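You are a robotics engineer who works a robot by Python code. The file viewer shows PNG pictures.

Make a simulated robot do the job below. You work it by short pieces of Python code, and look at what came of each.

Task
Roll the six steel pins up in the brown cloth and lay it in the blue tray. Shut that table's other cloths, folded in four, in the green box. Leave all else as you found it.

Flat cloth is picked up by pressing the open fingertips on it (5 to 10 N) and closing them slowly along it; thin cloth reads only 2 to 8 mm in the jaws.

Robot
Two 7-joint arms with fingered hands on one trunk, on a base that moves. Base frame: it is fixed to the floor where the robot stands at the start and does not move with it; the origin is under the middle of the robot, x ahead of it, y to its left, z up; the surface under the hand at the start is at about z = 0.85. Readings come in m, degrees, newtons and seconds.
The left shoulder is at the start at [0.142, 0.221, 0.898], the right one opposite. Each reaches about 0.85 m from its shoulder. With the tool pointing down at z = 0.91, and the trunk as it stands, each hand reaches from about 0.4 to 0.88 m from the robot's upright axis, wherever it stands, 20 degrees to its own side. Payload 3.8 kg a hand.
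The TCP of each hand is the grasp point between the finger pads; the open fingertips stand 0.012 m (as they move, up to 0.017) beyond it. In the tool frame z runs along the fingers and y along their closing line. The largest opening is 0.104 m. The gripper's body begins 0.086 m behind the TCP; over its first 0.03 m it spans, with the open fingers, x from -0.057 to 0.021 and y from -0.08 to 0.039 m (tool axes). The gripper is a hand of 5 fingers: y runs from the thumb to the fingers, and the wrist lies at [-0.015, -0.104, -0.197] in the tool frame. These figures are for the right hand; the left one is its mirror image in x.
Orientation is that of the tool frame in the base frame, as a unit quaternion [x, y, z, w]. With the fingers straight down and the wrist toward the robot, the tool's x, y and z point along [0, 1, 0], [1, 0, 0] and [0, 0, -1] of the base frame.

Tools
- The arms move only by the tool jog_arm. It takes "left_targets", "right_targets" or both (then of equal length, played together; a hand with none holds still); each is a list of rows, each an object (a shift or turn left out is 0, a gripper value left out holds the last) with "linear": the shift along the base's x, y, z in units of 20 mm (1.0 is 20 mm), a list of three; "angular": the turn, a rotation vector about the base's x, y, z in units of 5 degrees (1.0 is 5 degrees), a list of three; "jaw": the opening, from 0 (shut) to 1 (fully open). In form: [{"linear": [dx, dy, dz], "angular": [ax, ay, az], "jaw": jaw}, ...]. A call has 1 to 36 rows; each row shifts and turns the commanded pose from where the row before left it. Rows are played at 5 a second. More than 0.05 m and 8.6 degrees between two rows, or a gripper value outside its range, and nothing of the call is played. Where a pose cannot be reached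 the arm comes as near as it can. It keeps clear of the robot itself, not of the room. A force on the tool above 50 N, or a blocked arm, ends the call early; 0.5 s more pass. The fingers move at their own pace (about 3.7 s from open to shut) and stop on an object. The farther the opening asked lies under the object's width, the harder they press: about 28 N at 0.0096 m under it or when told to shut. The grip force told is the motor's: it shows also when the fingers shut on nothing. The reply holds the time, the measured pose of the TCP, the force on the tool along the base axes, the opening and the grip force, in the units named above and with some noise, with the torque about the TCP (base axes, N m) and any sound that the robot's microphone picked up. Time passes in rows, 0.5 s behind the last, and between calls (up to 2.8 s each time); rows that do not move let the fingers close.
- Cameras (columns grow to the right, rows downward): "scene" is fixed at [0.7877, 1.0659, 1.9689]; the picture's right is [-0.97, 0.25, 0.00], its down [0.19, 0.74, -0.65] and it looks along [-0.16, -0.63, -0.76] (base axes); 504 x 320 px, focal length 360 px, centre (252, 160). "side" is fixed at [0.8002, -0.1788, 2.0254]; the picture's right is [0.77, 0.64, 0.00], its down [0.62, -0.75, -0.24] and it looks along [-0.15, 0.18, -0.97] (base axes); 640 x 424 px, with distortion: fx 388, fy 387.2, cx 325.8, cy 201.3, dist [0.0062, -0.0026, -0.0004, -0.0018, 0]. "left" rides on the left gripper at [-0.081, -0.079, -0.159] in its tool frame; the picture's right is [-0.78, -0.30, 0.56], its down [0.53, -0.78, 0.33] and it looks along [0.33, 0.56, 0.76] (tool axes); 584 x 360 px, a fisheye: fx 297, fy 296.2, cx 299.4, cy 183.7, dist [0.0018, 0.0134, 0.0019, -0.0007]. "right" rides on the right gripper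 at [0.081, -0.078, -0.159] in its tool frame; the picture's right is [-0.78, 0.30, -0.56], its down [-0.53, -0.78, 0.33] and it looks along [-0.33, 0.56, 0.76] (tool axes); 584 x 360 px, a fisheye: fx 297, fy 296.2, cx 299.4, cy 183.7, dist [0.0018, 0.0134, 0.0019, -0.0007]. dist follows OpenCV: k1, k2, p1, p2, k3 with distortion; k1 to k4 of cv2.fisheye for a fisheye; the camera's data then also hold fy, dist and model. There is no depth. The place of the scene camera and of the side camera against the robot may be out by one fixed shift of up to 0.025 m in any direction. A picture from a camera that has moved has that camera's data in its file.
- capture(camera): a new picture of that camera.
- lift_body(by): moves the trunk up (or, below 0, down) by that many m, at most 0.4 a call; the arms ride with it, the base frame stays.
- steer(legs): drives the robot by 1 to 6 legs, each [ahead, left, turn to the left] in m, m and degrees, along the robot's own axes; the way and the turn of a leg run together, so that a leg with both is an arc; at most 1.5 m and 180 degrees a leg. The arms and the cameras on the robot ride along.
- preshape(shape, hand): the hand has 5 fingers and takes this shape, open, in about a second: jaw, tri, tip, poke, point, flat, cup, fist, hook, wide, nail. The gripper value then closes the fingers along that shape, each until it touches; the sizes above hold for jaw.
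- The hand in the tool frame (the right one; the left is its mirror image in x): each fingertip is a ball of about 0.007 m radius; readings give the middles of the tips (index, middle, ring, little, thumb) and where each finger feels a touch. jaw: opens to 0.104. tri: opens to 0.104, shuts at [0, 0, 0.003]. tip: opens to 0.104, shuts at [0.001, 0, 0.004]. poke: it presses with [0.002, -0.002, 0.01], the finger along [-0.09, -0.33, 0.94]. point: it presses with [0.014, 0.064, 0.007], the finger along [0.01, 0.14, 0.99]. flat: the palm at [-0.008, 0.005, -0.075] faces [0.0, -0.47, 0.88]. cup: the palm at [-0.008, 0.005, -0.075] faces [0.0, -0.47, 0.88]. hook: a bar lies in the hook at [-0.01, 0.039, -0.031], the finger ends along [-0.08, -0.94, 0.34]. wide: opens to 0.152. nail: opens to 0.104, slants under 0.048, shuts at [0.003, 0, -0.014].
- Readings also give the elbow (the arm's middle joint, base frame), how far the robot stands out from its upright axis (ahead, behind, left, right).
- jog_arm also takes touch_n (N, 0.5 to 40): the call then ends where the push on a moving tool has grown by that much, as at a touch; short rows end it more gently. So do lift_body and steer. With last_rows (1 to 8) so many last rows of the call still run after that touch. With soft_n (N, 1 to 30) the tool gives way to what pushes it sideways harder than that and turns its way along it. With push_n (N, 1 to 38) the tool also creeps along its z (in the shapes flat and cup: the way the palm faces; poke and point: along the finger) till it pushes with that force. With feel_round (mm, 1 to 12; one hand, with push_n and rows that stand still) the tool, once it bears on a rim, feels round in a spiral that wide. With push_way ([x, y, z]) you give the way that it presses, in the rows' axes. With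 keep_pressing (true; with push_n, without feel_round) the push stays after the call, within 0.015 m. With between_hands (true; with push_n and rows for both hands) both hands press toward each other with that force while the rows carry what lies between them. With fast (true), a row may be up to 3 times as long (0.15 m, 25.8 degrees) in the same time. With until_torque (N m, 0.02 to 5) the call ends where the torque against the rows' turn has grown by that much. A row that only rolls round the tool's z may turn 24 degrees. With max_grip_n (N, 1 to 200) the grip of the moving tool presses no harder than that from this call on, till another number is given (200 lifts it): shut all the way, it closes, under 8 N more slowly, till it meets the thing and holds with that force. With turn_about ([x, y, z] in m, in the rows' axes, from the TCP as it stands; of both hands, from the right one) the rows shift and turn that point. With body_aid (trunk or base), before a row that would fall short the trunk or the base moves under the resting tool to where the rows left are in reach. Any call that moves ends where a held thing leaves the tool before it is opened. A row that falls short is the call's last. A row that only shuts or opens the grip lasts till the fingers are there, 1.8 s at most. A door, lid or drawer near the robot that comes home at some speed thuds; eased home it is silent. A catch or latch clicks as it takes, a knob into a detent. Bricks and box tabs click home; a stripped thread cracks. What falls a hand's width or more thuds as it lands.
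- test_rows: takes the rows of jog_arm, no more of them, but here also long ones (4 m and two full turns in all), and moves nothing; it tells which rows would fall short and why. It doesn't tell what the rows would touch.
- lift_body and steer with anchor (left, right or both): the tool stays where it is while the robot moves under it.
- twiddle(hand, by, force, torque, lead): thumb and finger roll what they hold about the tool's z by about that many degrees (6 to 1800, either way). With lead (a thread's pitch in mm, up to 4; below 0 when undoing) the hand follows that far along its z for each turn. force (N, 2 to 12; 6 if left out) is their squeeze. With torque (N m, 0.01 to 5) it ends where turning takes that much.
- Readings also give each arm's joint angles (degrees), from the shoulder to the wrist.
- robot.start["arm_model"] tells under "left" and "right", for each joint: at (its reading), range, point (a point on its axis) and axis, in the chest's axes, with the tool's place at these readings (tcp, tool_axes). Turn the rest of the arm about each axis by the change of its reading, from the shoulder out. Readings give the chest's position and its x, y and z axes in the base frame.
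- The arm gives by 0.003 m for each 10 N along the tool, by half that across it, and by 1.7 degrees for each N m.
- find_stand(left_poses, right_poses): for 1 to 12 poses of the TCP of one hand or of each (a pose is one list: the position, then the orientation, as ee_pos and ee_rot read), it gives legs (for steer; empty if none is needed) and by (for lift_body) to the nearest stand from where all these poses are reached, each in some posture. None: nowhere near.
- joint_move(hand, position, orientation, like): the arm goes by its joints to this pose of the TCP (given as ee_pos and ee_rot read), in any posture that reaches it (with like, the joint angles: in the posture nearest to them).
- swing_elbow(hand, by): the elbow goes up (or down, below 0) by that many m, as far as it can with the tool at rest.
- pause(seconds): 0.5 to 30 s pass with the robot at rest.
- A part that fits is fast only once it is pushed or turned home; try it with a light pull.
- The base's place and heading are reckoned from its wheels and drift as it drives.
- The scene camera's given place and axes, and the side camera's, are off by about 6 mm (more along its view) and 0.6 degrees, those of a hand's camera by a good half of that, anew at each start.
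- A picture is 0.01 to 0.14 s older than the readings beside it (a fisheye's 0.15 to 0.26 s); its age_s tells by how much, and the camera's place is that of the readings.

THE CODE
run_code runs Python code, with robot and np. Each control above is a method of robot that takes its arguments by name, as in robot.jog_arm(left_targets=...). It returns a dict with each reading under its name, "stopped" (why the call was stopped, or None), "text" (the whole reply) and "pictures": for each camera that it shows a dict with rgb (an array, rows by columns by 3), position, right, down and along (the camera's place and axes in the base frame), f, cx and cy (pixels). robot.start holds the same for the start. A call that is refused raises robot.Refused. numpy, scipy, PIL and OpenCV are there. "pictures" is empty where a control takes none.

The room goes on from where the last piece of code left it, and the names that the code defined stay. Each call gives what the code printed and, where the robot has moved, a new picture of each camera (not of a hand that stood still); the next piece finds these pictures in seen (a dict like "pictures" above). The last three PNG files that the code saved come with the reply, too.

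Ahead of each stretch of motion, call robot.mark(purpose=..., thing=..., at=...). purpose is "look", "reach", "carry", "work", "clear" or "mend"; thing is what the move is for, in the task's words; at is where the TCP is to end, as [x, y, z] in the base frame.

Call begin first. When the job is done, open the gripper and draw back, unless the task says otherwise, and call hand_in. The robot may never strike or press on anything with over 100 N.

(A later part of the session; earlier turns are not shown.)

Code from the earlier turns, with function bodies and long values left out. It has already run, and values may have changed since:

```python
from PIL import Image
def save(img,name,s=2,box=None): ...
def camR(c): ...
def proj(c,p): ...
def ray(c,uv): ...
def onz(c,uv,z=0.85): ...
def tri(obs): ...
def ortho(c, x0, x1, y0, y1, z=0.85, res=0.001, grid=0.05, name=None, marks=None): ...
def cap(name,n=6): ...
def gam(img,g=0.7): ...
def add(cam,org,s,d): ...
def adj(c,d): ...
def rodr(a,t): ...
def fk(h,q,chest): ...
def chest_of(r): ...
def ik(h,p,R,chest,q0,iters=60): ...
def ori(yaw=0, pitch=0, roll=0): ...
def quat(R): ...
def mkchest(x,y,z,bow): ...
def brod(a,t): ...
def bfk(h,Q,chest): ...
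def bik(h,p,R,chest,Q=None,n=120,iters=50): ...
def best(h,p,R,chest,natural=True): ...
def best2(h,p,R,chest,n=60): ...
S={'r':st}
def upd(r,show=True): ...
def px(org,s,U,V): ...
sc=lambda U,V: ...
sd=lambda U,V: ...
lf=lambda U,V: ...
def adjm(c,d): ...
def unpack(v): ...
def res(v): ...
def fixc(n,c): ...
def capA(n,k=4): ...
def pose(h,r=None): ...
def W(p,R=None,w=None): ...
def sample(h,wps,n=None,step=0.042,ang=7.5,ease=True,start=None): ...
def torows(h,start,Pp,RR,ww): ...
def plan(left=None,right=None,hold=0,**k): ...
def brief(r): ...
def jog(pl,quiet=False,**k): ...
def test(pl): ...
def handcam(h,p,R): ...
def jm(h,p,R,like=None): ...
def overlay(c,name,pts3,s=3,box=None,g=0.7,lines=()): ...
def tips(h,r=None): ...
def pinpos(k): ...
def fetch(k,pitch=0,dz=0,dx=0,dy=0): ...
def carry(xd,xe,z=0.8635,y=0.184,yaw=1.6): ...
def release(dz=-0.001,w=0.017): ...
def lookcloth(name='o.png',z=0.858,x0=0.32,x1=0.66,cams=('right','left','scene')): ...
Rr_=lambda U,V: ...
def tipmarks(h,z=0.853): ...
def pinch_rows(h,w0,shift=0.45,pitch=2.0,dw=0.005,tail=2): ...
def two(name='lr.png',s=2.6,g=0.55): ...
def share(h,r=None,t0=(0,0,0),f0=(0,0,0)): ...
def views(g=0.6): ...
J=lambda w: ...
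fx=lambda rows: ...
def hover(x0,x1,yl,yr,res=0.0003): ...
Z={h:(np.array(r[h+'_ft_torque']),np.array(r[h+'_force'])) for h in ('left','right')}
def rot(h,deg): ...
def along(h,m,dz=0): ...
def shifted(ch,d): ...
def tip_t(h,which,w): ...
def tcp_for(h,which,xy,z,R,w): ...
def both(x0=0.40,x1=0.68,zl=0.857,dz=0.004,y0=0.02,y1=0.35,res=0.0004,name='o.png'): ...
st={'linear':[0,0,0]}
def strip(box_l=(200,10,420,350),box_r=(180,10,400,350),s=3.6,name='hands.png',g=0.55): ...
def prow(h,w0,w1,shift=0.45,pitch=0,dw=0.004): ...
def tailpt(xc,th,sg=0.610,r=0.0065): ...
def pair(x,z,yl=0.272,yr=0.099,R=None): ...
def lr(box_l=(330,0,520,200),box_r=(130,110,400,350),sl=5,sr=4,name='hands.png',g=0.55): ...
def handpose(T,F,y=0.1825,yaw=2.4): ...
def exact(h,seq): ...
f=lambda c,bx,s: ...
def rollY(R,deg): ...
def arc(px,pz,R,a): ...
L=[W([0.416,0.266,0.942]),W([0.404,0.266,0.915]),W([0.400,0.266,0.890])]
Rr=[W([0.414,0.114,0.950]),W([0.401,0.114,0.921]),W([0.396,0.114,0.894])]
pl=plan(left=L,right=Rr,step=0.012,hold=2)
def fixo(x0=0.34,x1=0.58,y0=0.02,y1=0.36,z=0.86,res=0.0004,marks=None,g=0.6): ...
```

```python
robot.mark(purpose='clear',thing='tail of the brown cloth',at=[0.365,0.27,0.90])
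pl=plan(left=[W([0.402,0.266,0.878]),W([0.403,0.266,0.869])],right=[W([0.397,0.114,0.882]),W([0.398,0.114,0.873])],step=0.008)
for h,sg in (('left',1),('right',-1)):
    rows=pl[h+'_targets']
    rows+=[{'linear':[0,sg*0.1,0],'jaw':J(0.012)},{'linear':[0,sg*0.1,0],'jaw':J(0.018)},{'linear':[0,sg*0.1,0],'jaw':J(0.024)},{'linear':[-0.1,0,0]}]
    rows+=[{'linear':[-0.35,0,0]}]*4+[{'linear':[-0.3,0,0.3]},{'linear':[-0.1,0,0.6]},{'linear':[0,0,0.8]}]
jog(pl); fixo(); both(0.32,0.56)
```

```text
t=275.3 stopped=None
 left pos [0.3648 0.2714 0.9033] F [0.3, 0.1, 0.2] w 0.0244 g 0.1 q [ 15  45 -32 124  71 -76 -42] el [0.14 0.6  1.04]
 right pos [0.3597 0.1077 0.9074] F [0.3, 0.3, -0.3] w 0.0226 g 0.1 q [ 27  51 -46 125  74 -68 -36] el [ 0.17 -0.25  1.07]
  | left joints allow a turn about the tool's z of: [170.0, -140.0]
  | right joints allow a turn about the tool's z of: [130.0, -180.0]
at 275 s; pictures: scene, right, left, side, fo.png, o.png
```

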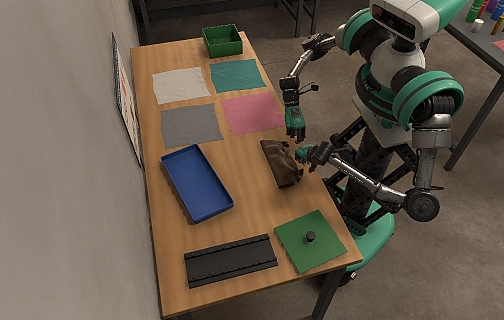

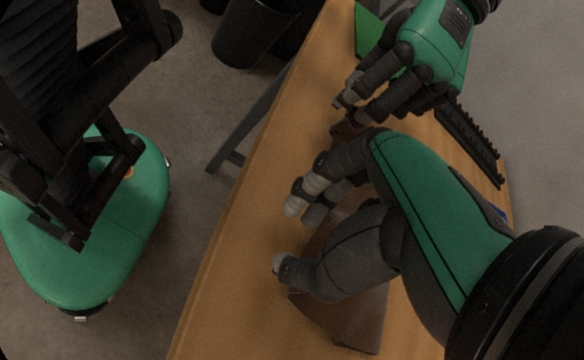

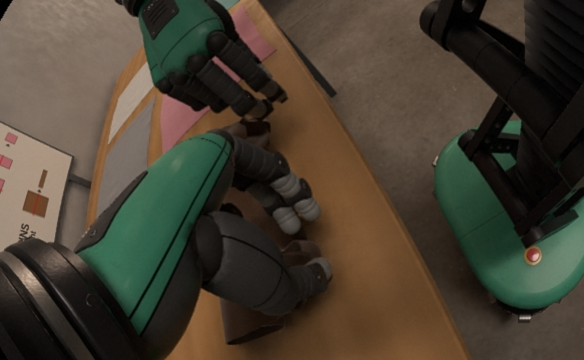

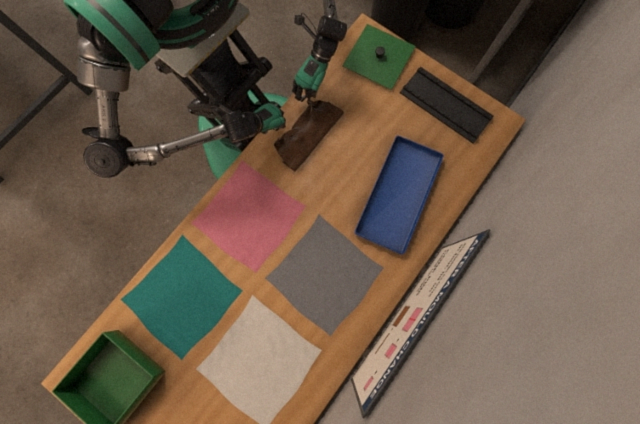

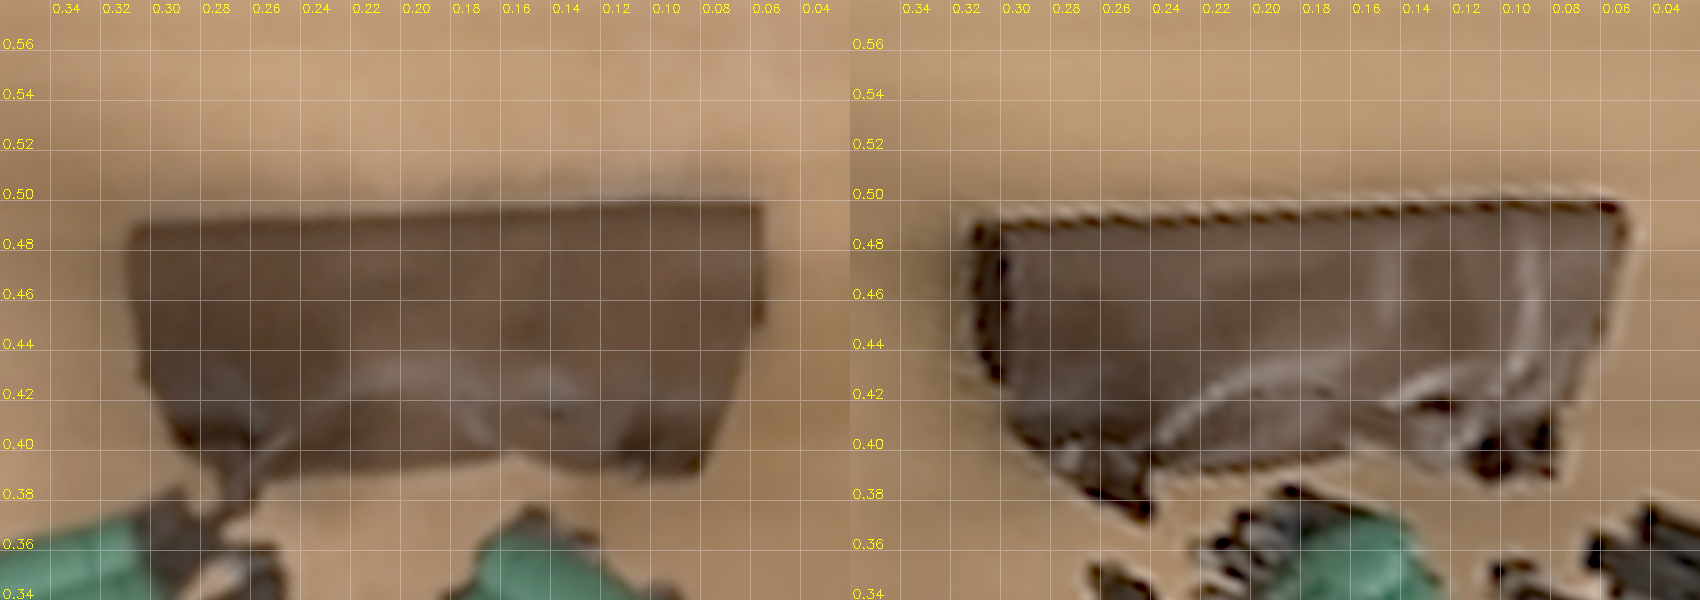

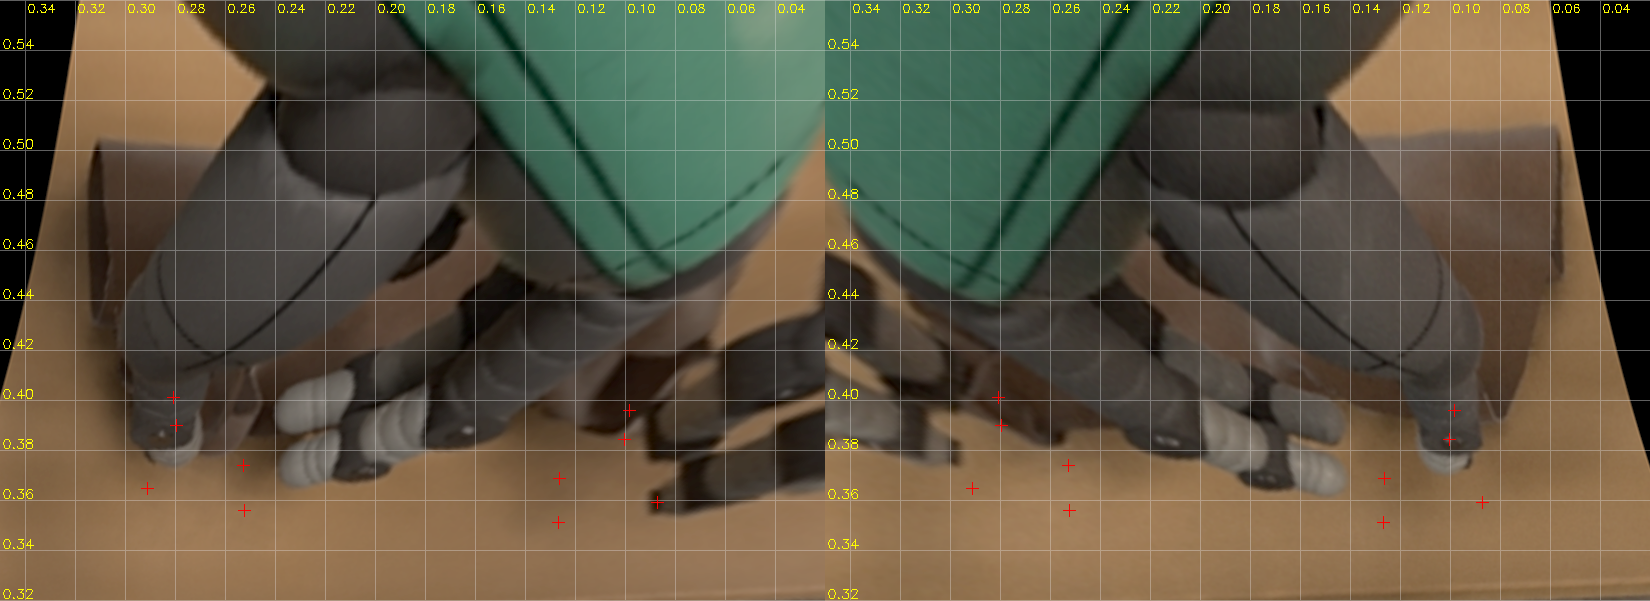

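```python
robot.mark(purpose='reach',thing='rolled brown cloth with the pins',at=[0.470,0.181,0.867])
pl=plan(left=[W([0.39,0.32,0.94],ori(-65),0.032),W([0.45,0.42,0.96],ori(-12),0.04)],
        right=[W([0.40,0.125,0.935],ori(60),0.05),W([0.468,0.181,0.915],ori(3),0.08)],step=0.02,ang=7)
print(len(pl['left_targets'])); test(pl)
```

```text
14
every row is in reach
left fingertips at the last pose, as now bent (base frame): [[0.467, 0.408, 0.956], [0.471, 0.425, 0.956], [0.449, 0.446, 1.016], [0.449, 0.457, 1.022], [0.431, 0.424, 0.957]]
right fingertips at the last pose, as now bent (base frame): [[0.487, 0.19, 0.911], [0.488, 0.173, 0.911], [0.463, 0.156, 0.97], [0.462, 0.145, 0.977], [0.448, 0.18, 0.912]]
at 275 s; pictures: scene, side
```

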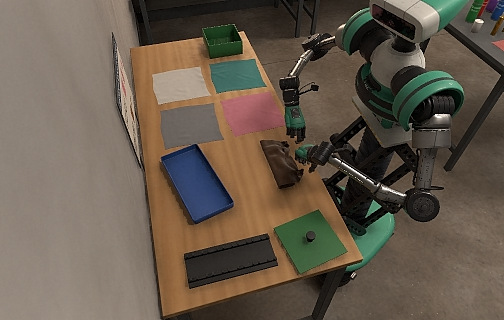

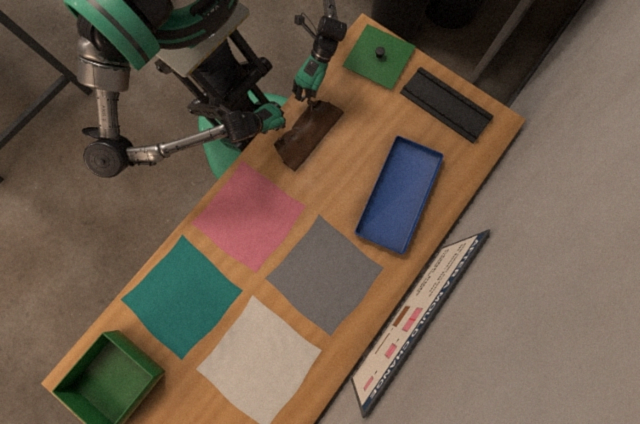

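```python
jog(pl); cl,cr=both(0.34,0.56,y0=0.02,y1=0.35); save(gam(cl['rgb'],0.55),'l.png',2.6); save(gam(cr['rgb'],0.55),'r.png',2.6)
```

```text
t=278.6 stopped=None
 left pos [0.45   0.4203 0.9598] F [-0.1, 0.0, 0.6] w 0.0391 g 0.0 q [ -1  52  -5 134  40 -76  25] el [0.09 0.63 1.06]
 right pos [0.4685 0.1813 0.9151] F [0.6, 0.5, 0.1] w 0.0815 g 0.0 q [ 30  18 -53 115   4 -93  53] el [ 0.21 -0.11  1.  ]
  | left joints allow a turn about the tool's z of: [210.0, -50.0]
  | right joints allow a turn about the tool's z of: [40.0, -230.0]
at 279 s; pictures: scene, right, left, side, o.png, l.png, r.png
```

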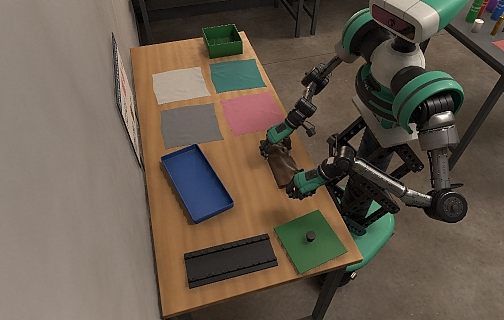

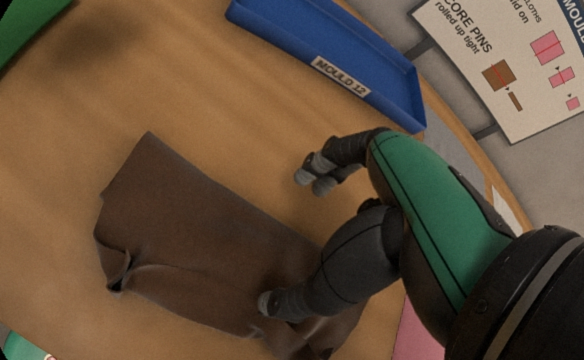

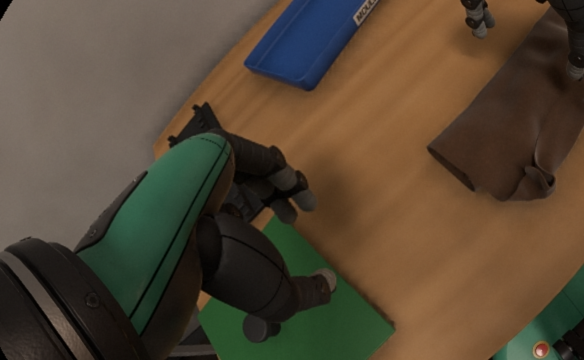

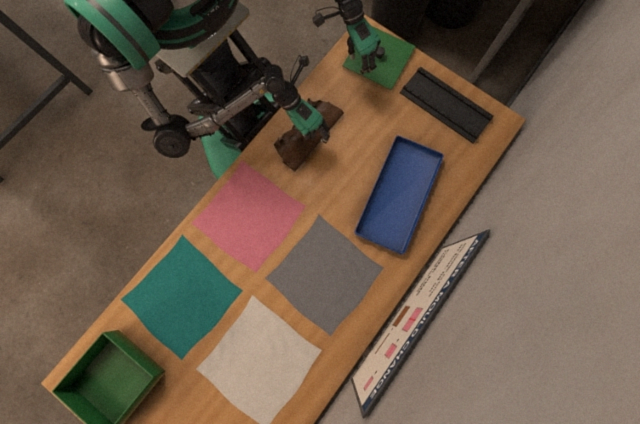

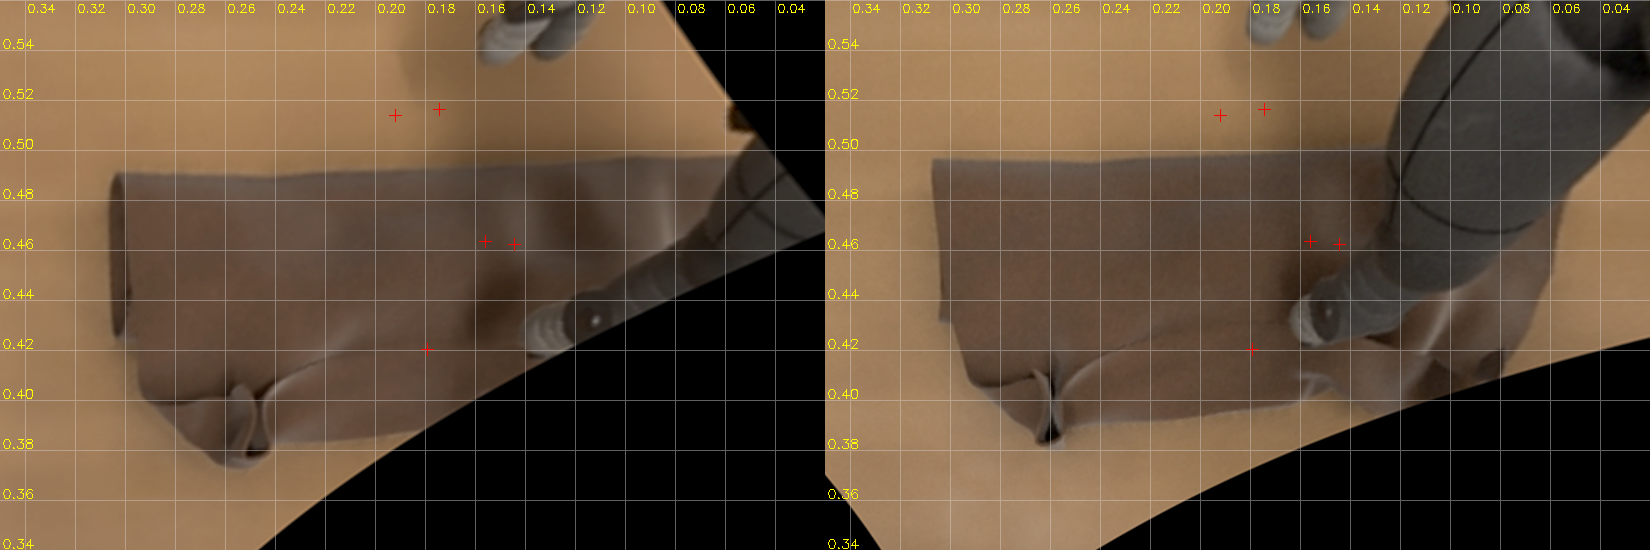

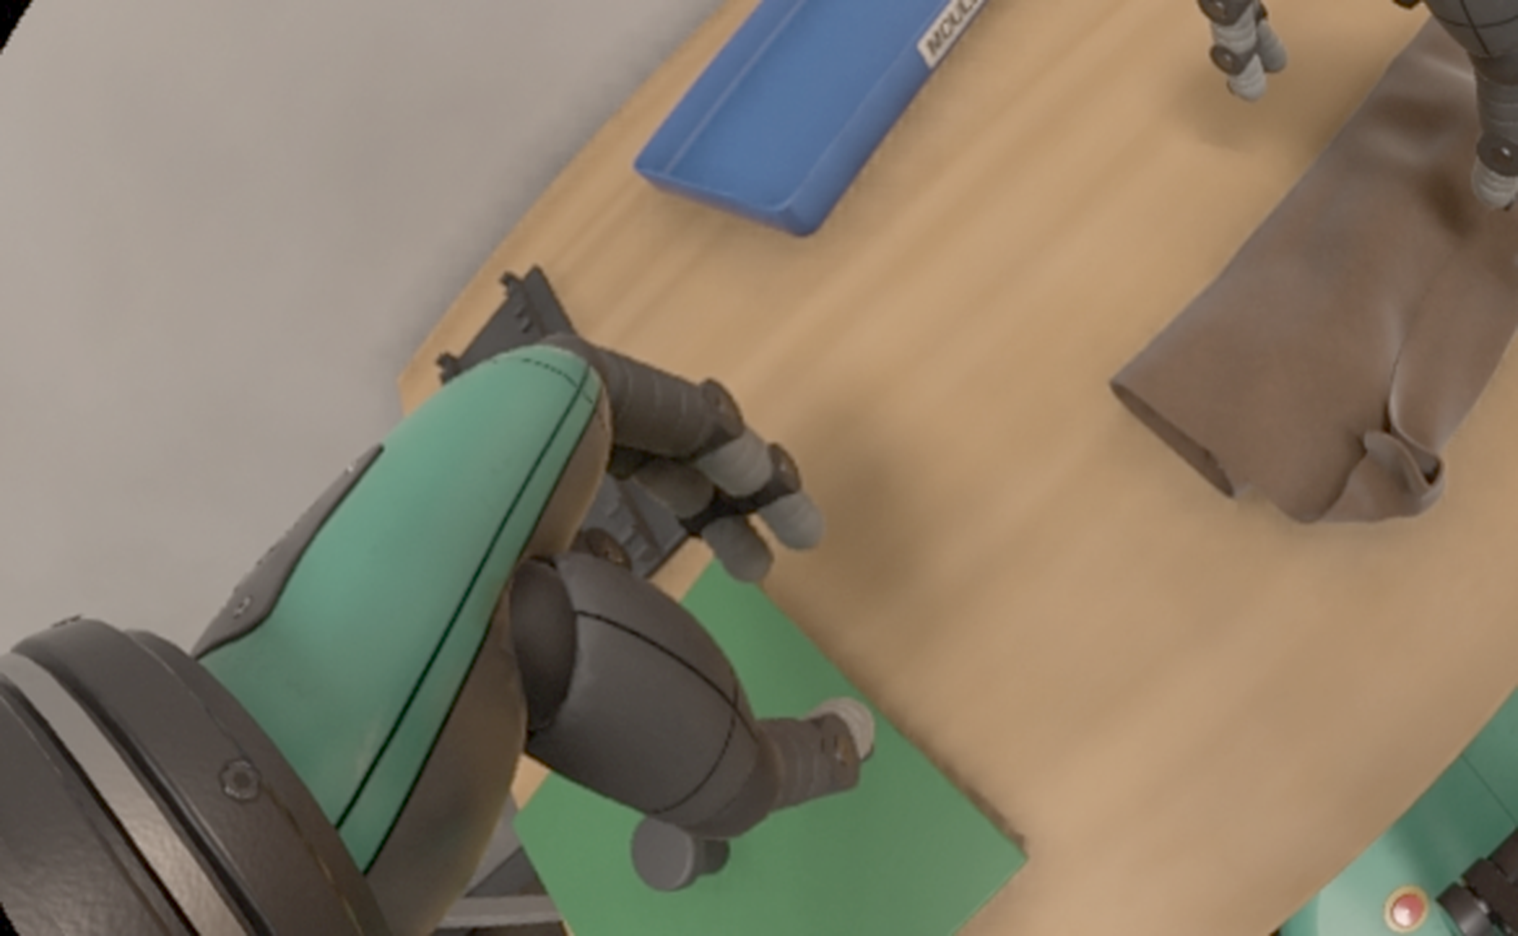

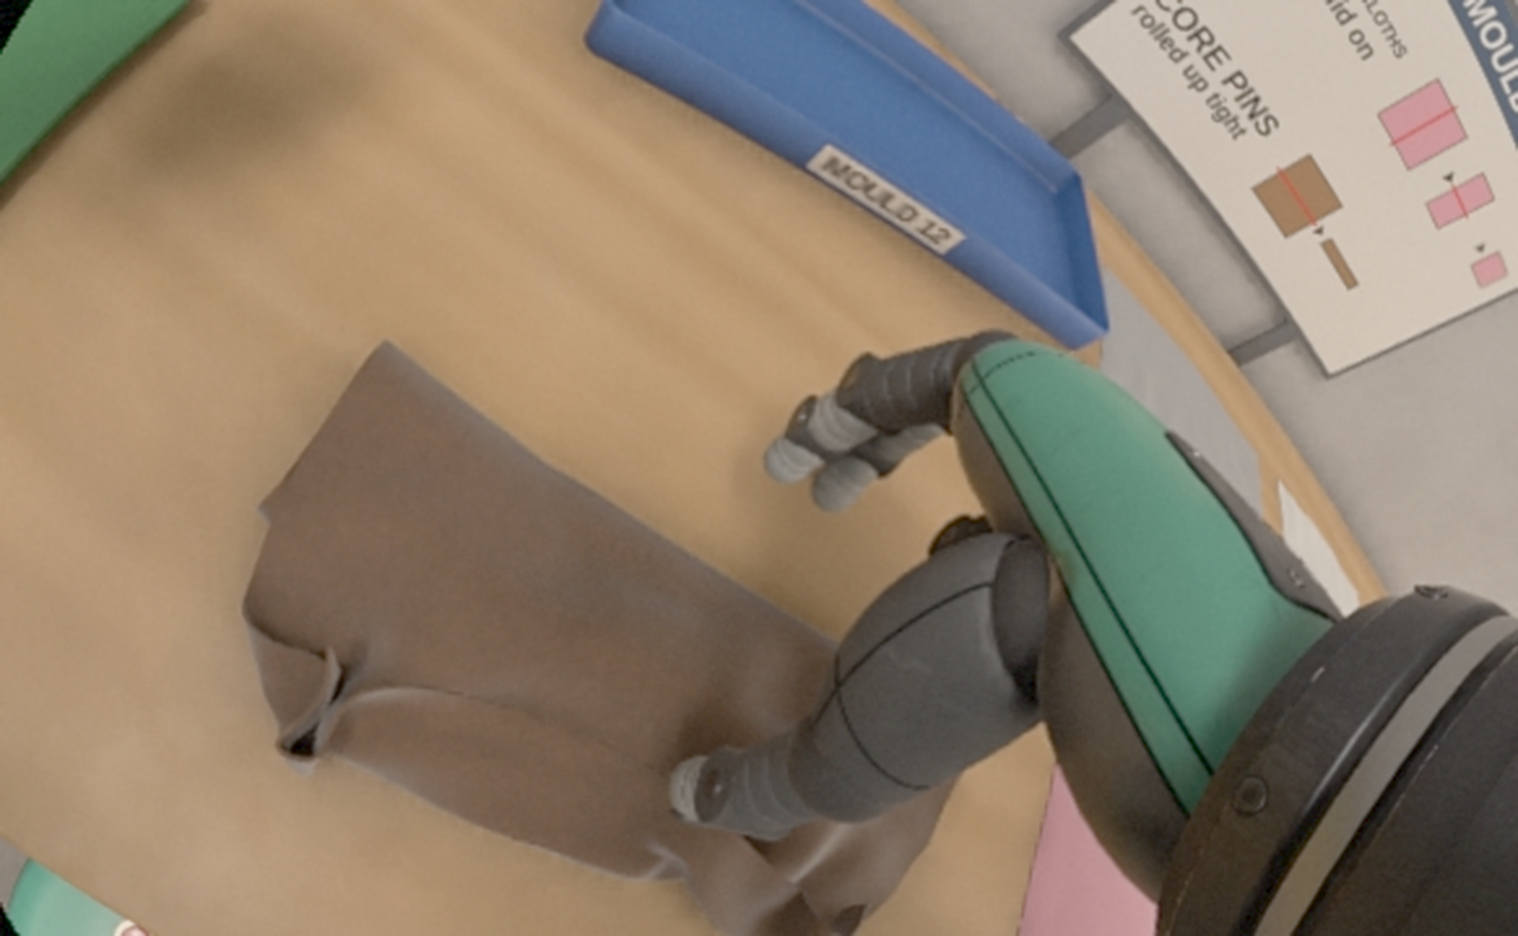

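```python
Z['right']=(np.array(S['r']['right_ft_torque']),np.array(S['r']['right_force']))
pl=plan(right=[W([0.4705,0.179,0.895],ori(3,0.5),0.067),W([0.4705,0.179,0.8665],ori(3,0.5),0.067)],step=0.008,hold=2)
jog(pl,touch_n=5); print(tips('right')); two()
```

```text
t=281.7 stopped=None
 left pos [0.4497 0.4202 0.96  ] F [0.1, 0.1, 0.5] w 0.0391 g 0.0 q [ -1  52  -5 134  40 -76  25] el [0.09 0.63 1.06]
 right pos [0.4704 0.1791 0.8667] F [-1.5, -0.2, 2.3] w 0.0665 g 0.0 q [ 26  20 -55 111   0 -85  54] el [ 0.2  -0.12  0.99]
  | left_mean force: [0.13, 0.03, 0.55]
  | right_mean force: [-1.44, -0.22, 2.73]
  | right joints allow a turn about the tool's z of: [60.0, -230.0]
[[0.5096 0.1902 0.8639]
 [0.5104 0.1724 0.8634]
 [0.4647 0.1542 0.9218]
 [0.4633 0.1425 0.9289]
 [0.4281 0.1767 0.8629]]
at 282 s; pictures: scene, right, side, l.png, r.png
```

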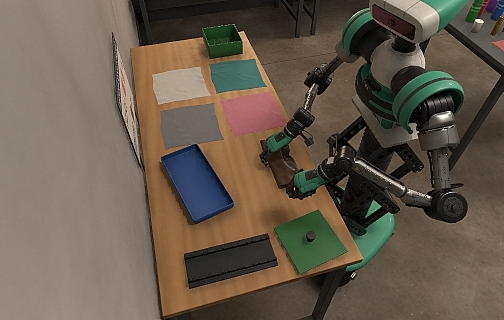

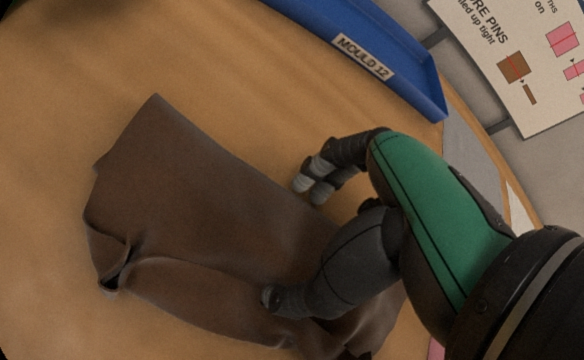

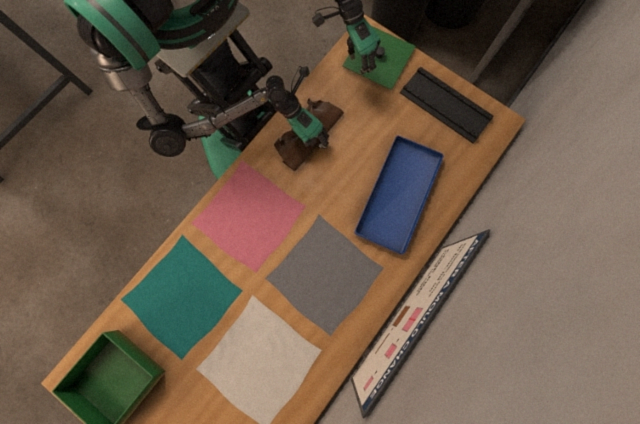

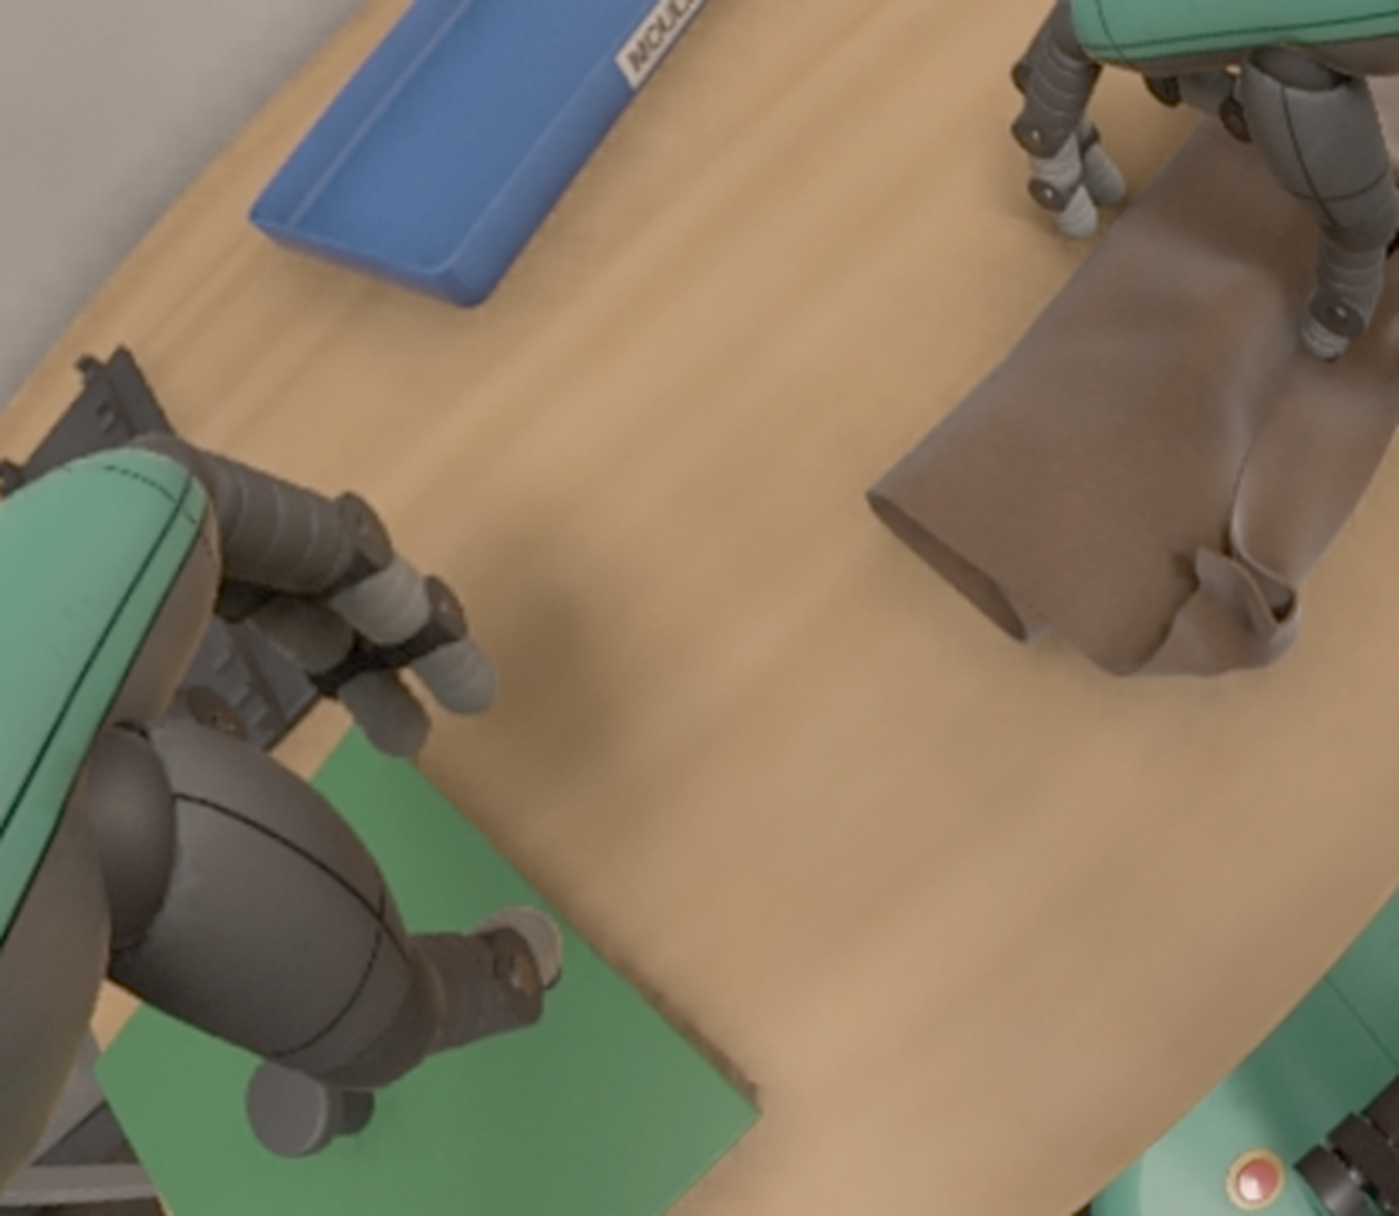

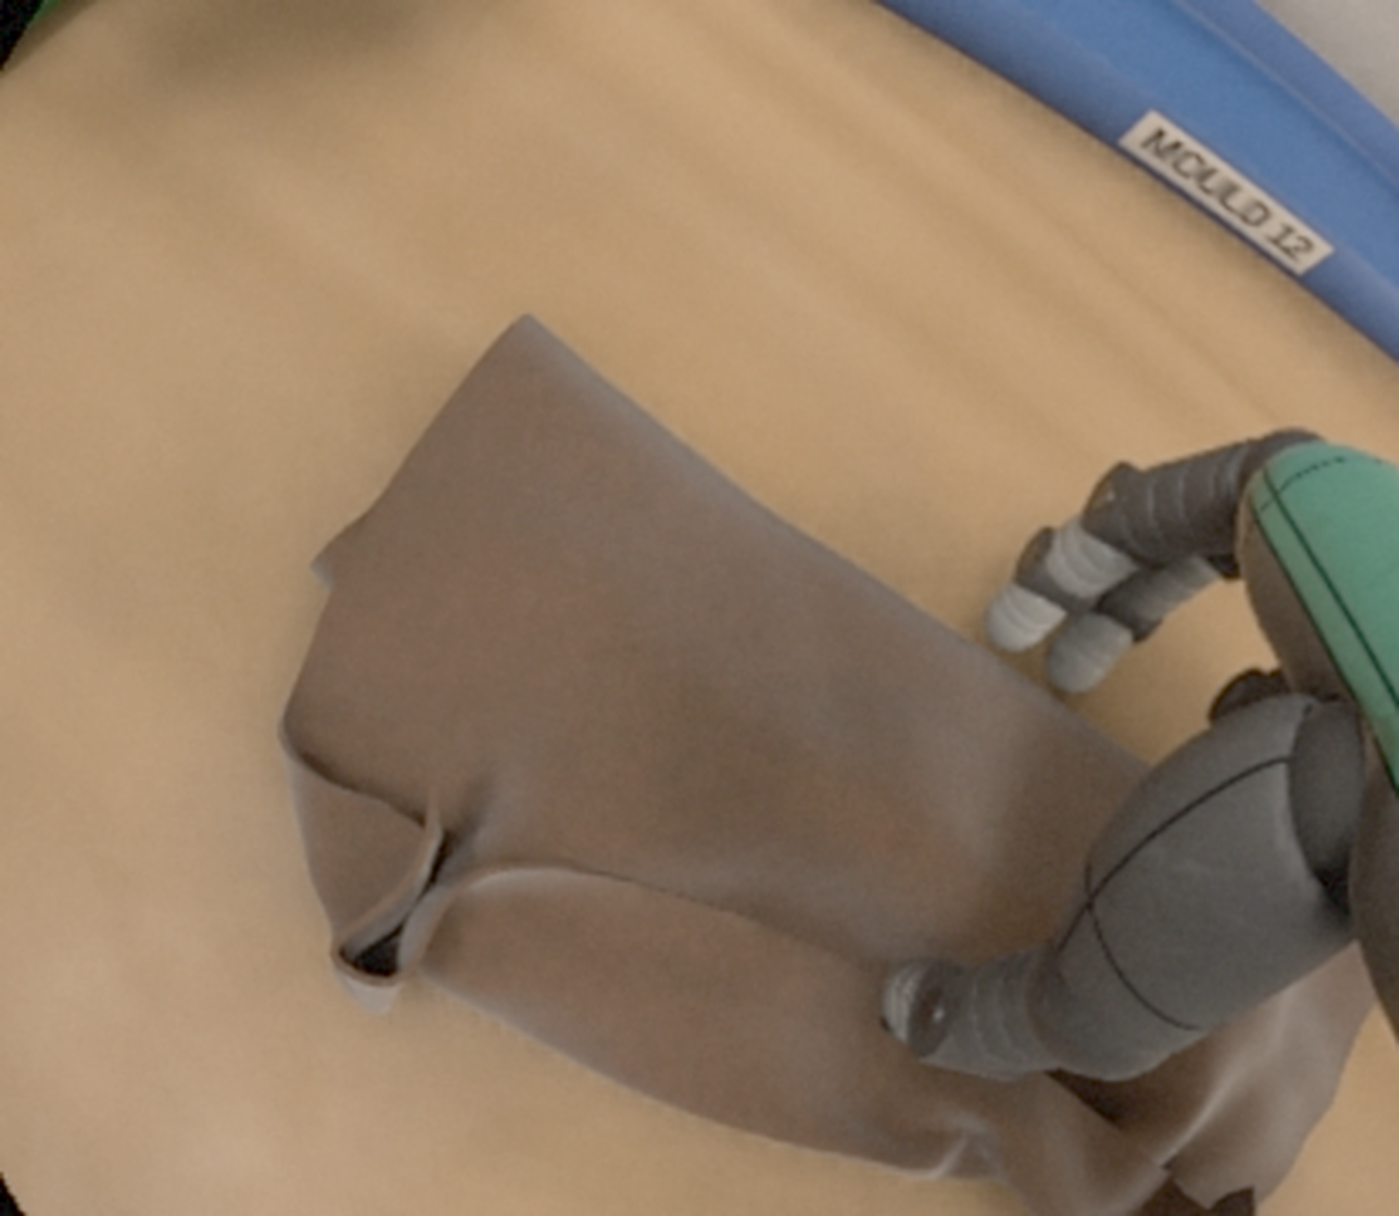

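```python
robot.mark(purpose='carry',thing='rolled brown cloth with the pins',at=[0.785,0.203,0.872])
rows=[{'linear':[-0.05,0,-0.05],'jaw':J(0.061)},{'linear':[0,0,-0.03],'jaw':J(0.055)},{'linear':[0,0,0],'jaw':J(0.048)},{'linear':[0,0,0],'jaw':J(0.02)},st,st]
jog(dict(right_targets=rows),max_grip_n=24); print(tips('right')); two()
```

```text
t=283.8 stopped=None
 left pos [0.4489 0.4204 0.9602] F [0.1, -0.3, 0.6] w 0.0391 g 0.1 q [ -1  52  -5 134  40 -76  25] el [0.09 0.63 1.06]
 right pos [0.4695 0.1797 0.8712] F [-1.8, 0.4, 12.2] w 0.0498 g 5.2 q [ 26  20 -55 111   0 -86  54] el [ 0.2  -0.11  0.99]
  | left_mean force: [0.0, -0.03, 0.46]
  | right_mean force: [-2.57, 0.03, 12.31]
  | right_touch: [-, -, -, -, [-0.0011, -0.029, 0.0079]]
  | right joints allow a turn about the tool's z of: [60.0, -230.0]
[[0.5005 0.1909 0.8678]
 [0.5024 0.1722 0.8682]
 [0.464  0.1549 0.931 ]
 [0.462  0.1435 0.9373]
 [0.4362 0.1765 0.8675]]
at 284 s; pictures: scene, right, side, l.png, r.png
```

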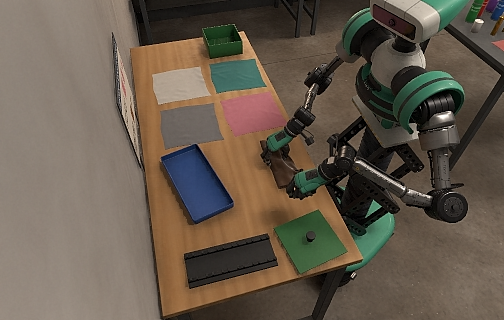

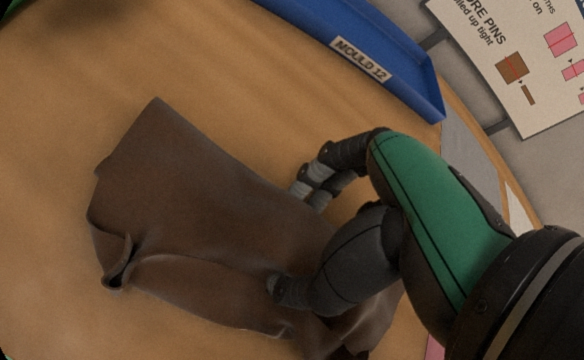

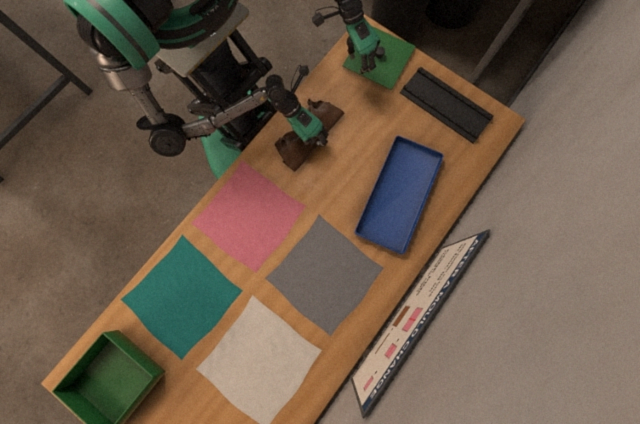

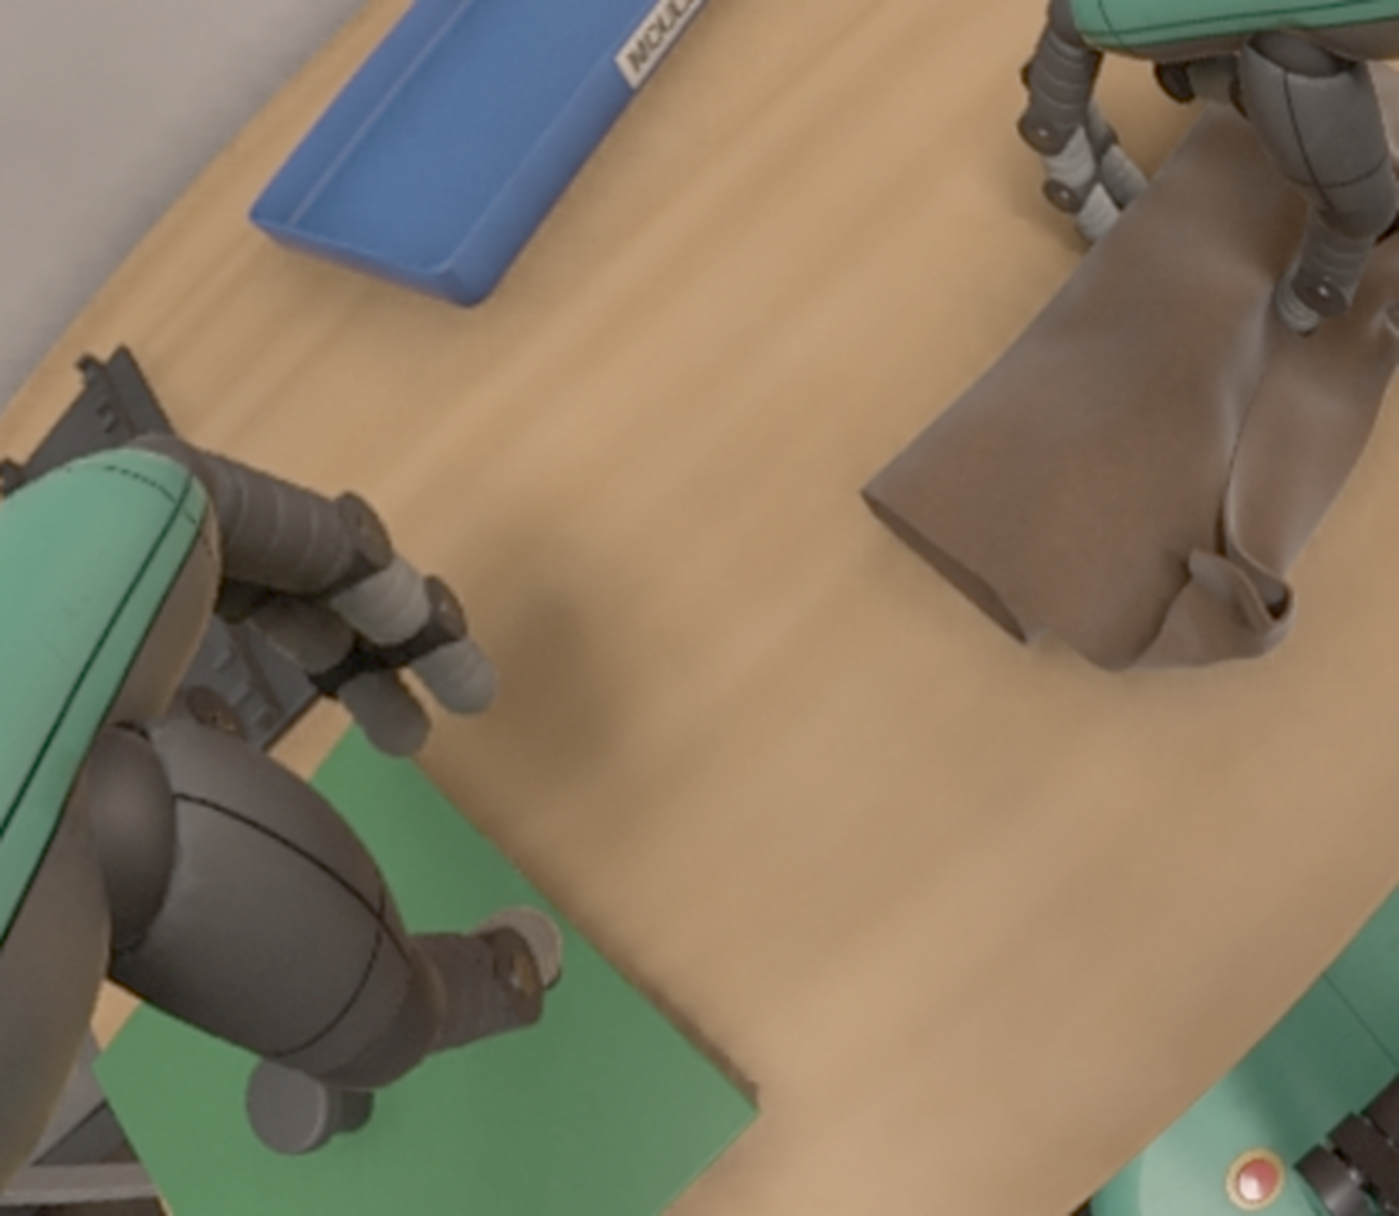

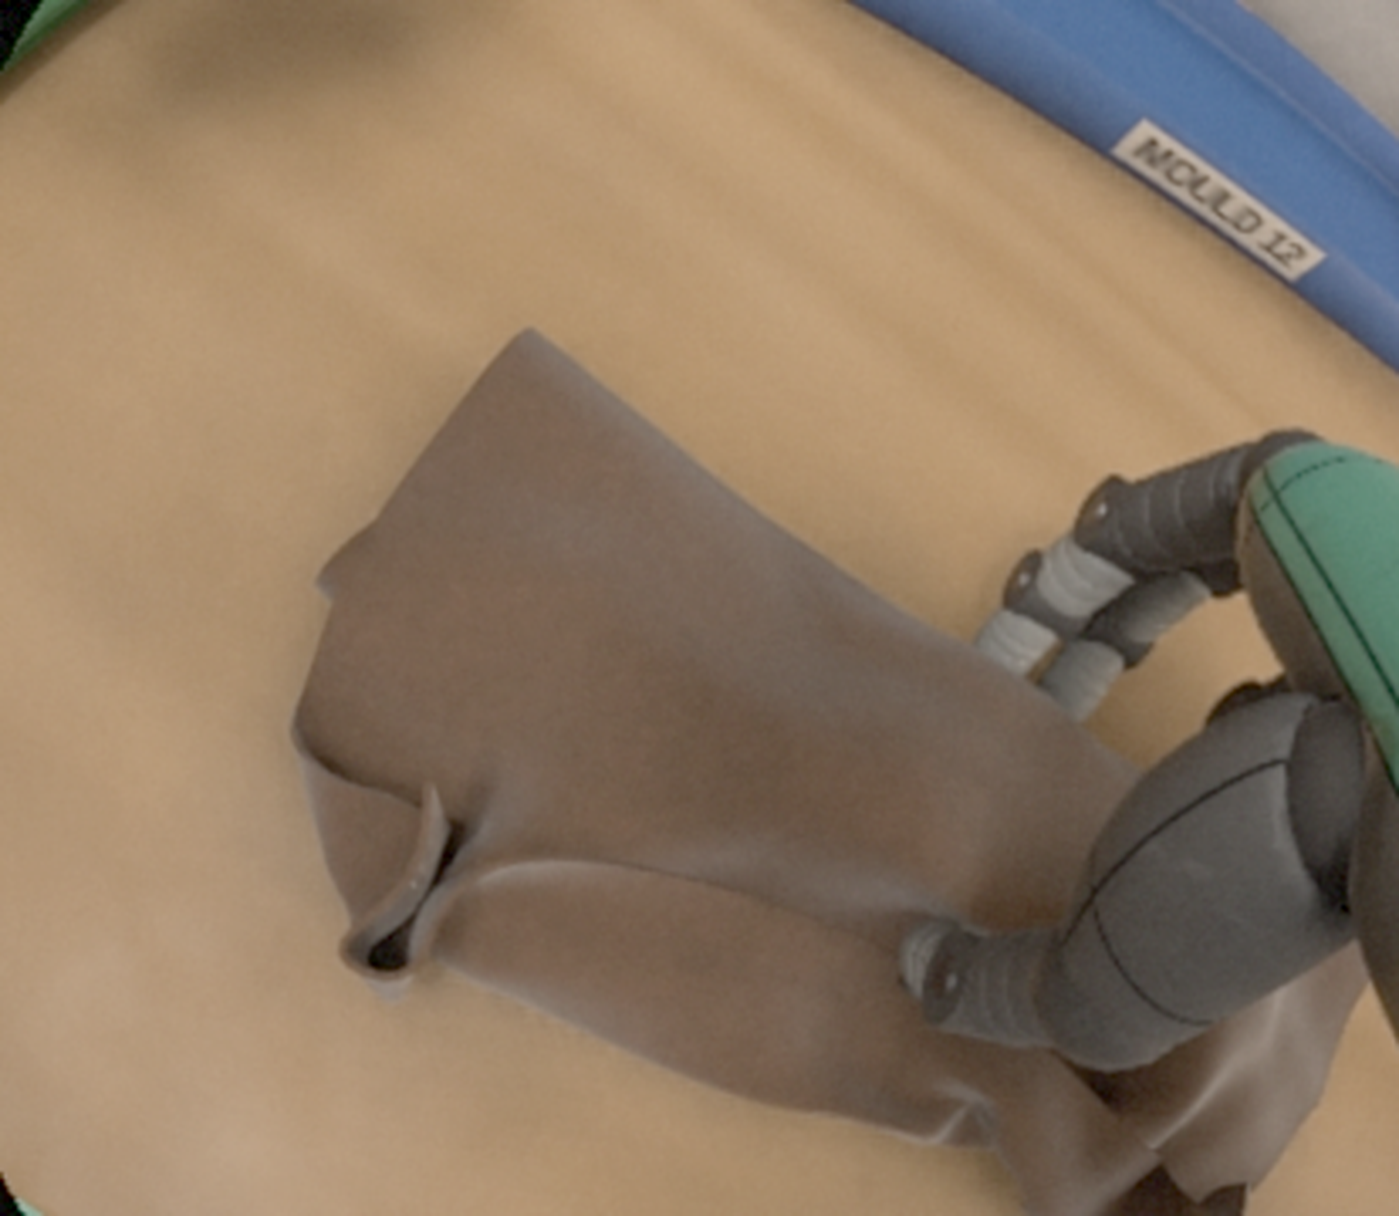

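```python
r=robot.capture(camera='right'); print(r.keys() if hasattr(r,'keys') else r); print(r['text'][:1500]); two()
```

```text
dict_keys(['stopped', 'text', 'taken', 'pictures'])
taken
at 285 s; pictures: l.png, r.png
```

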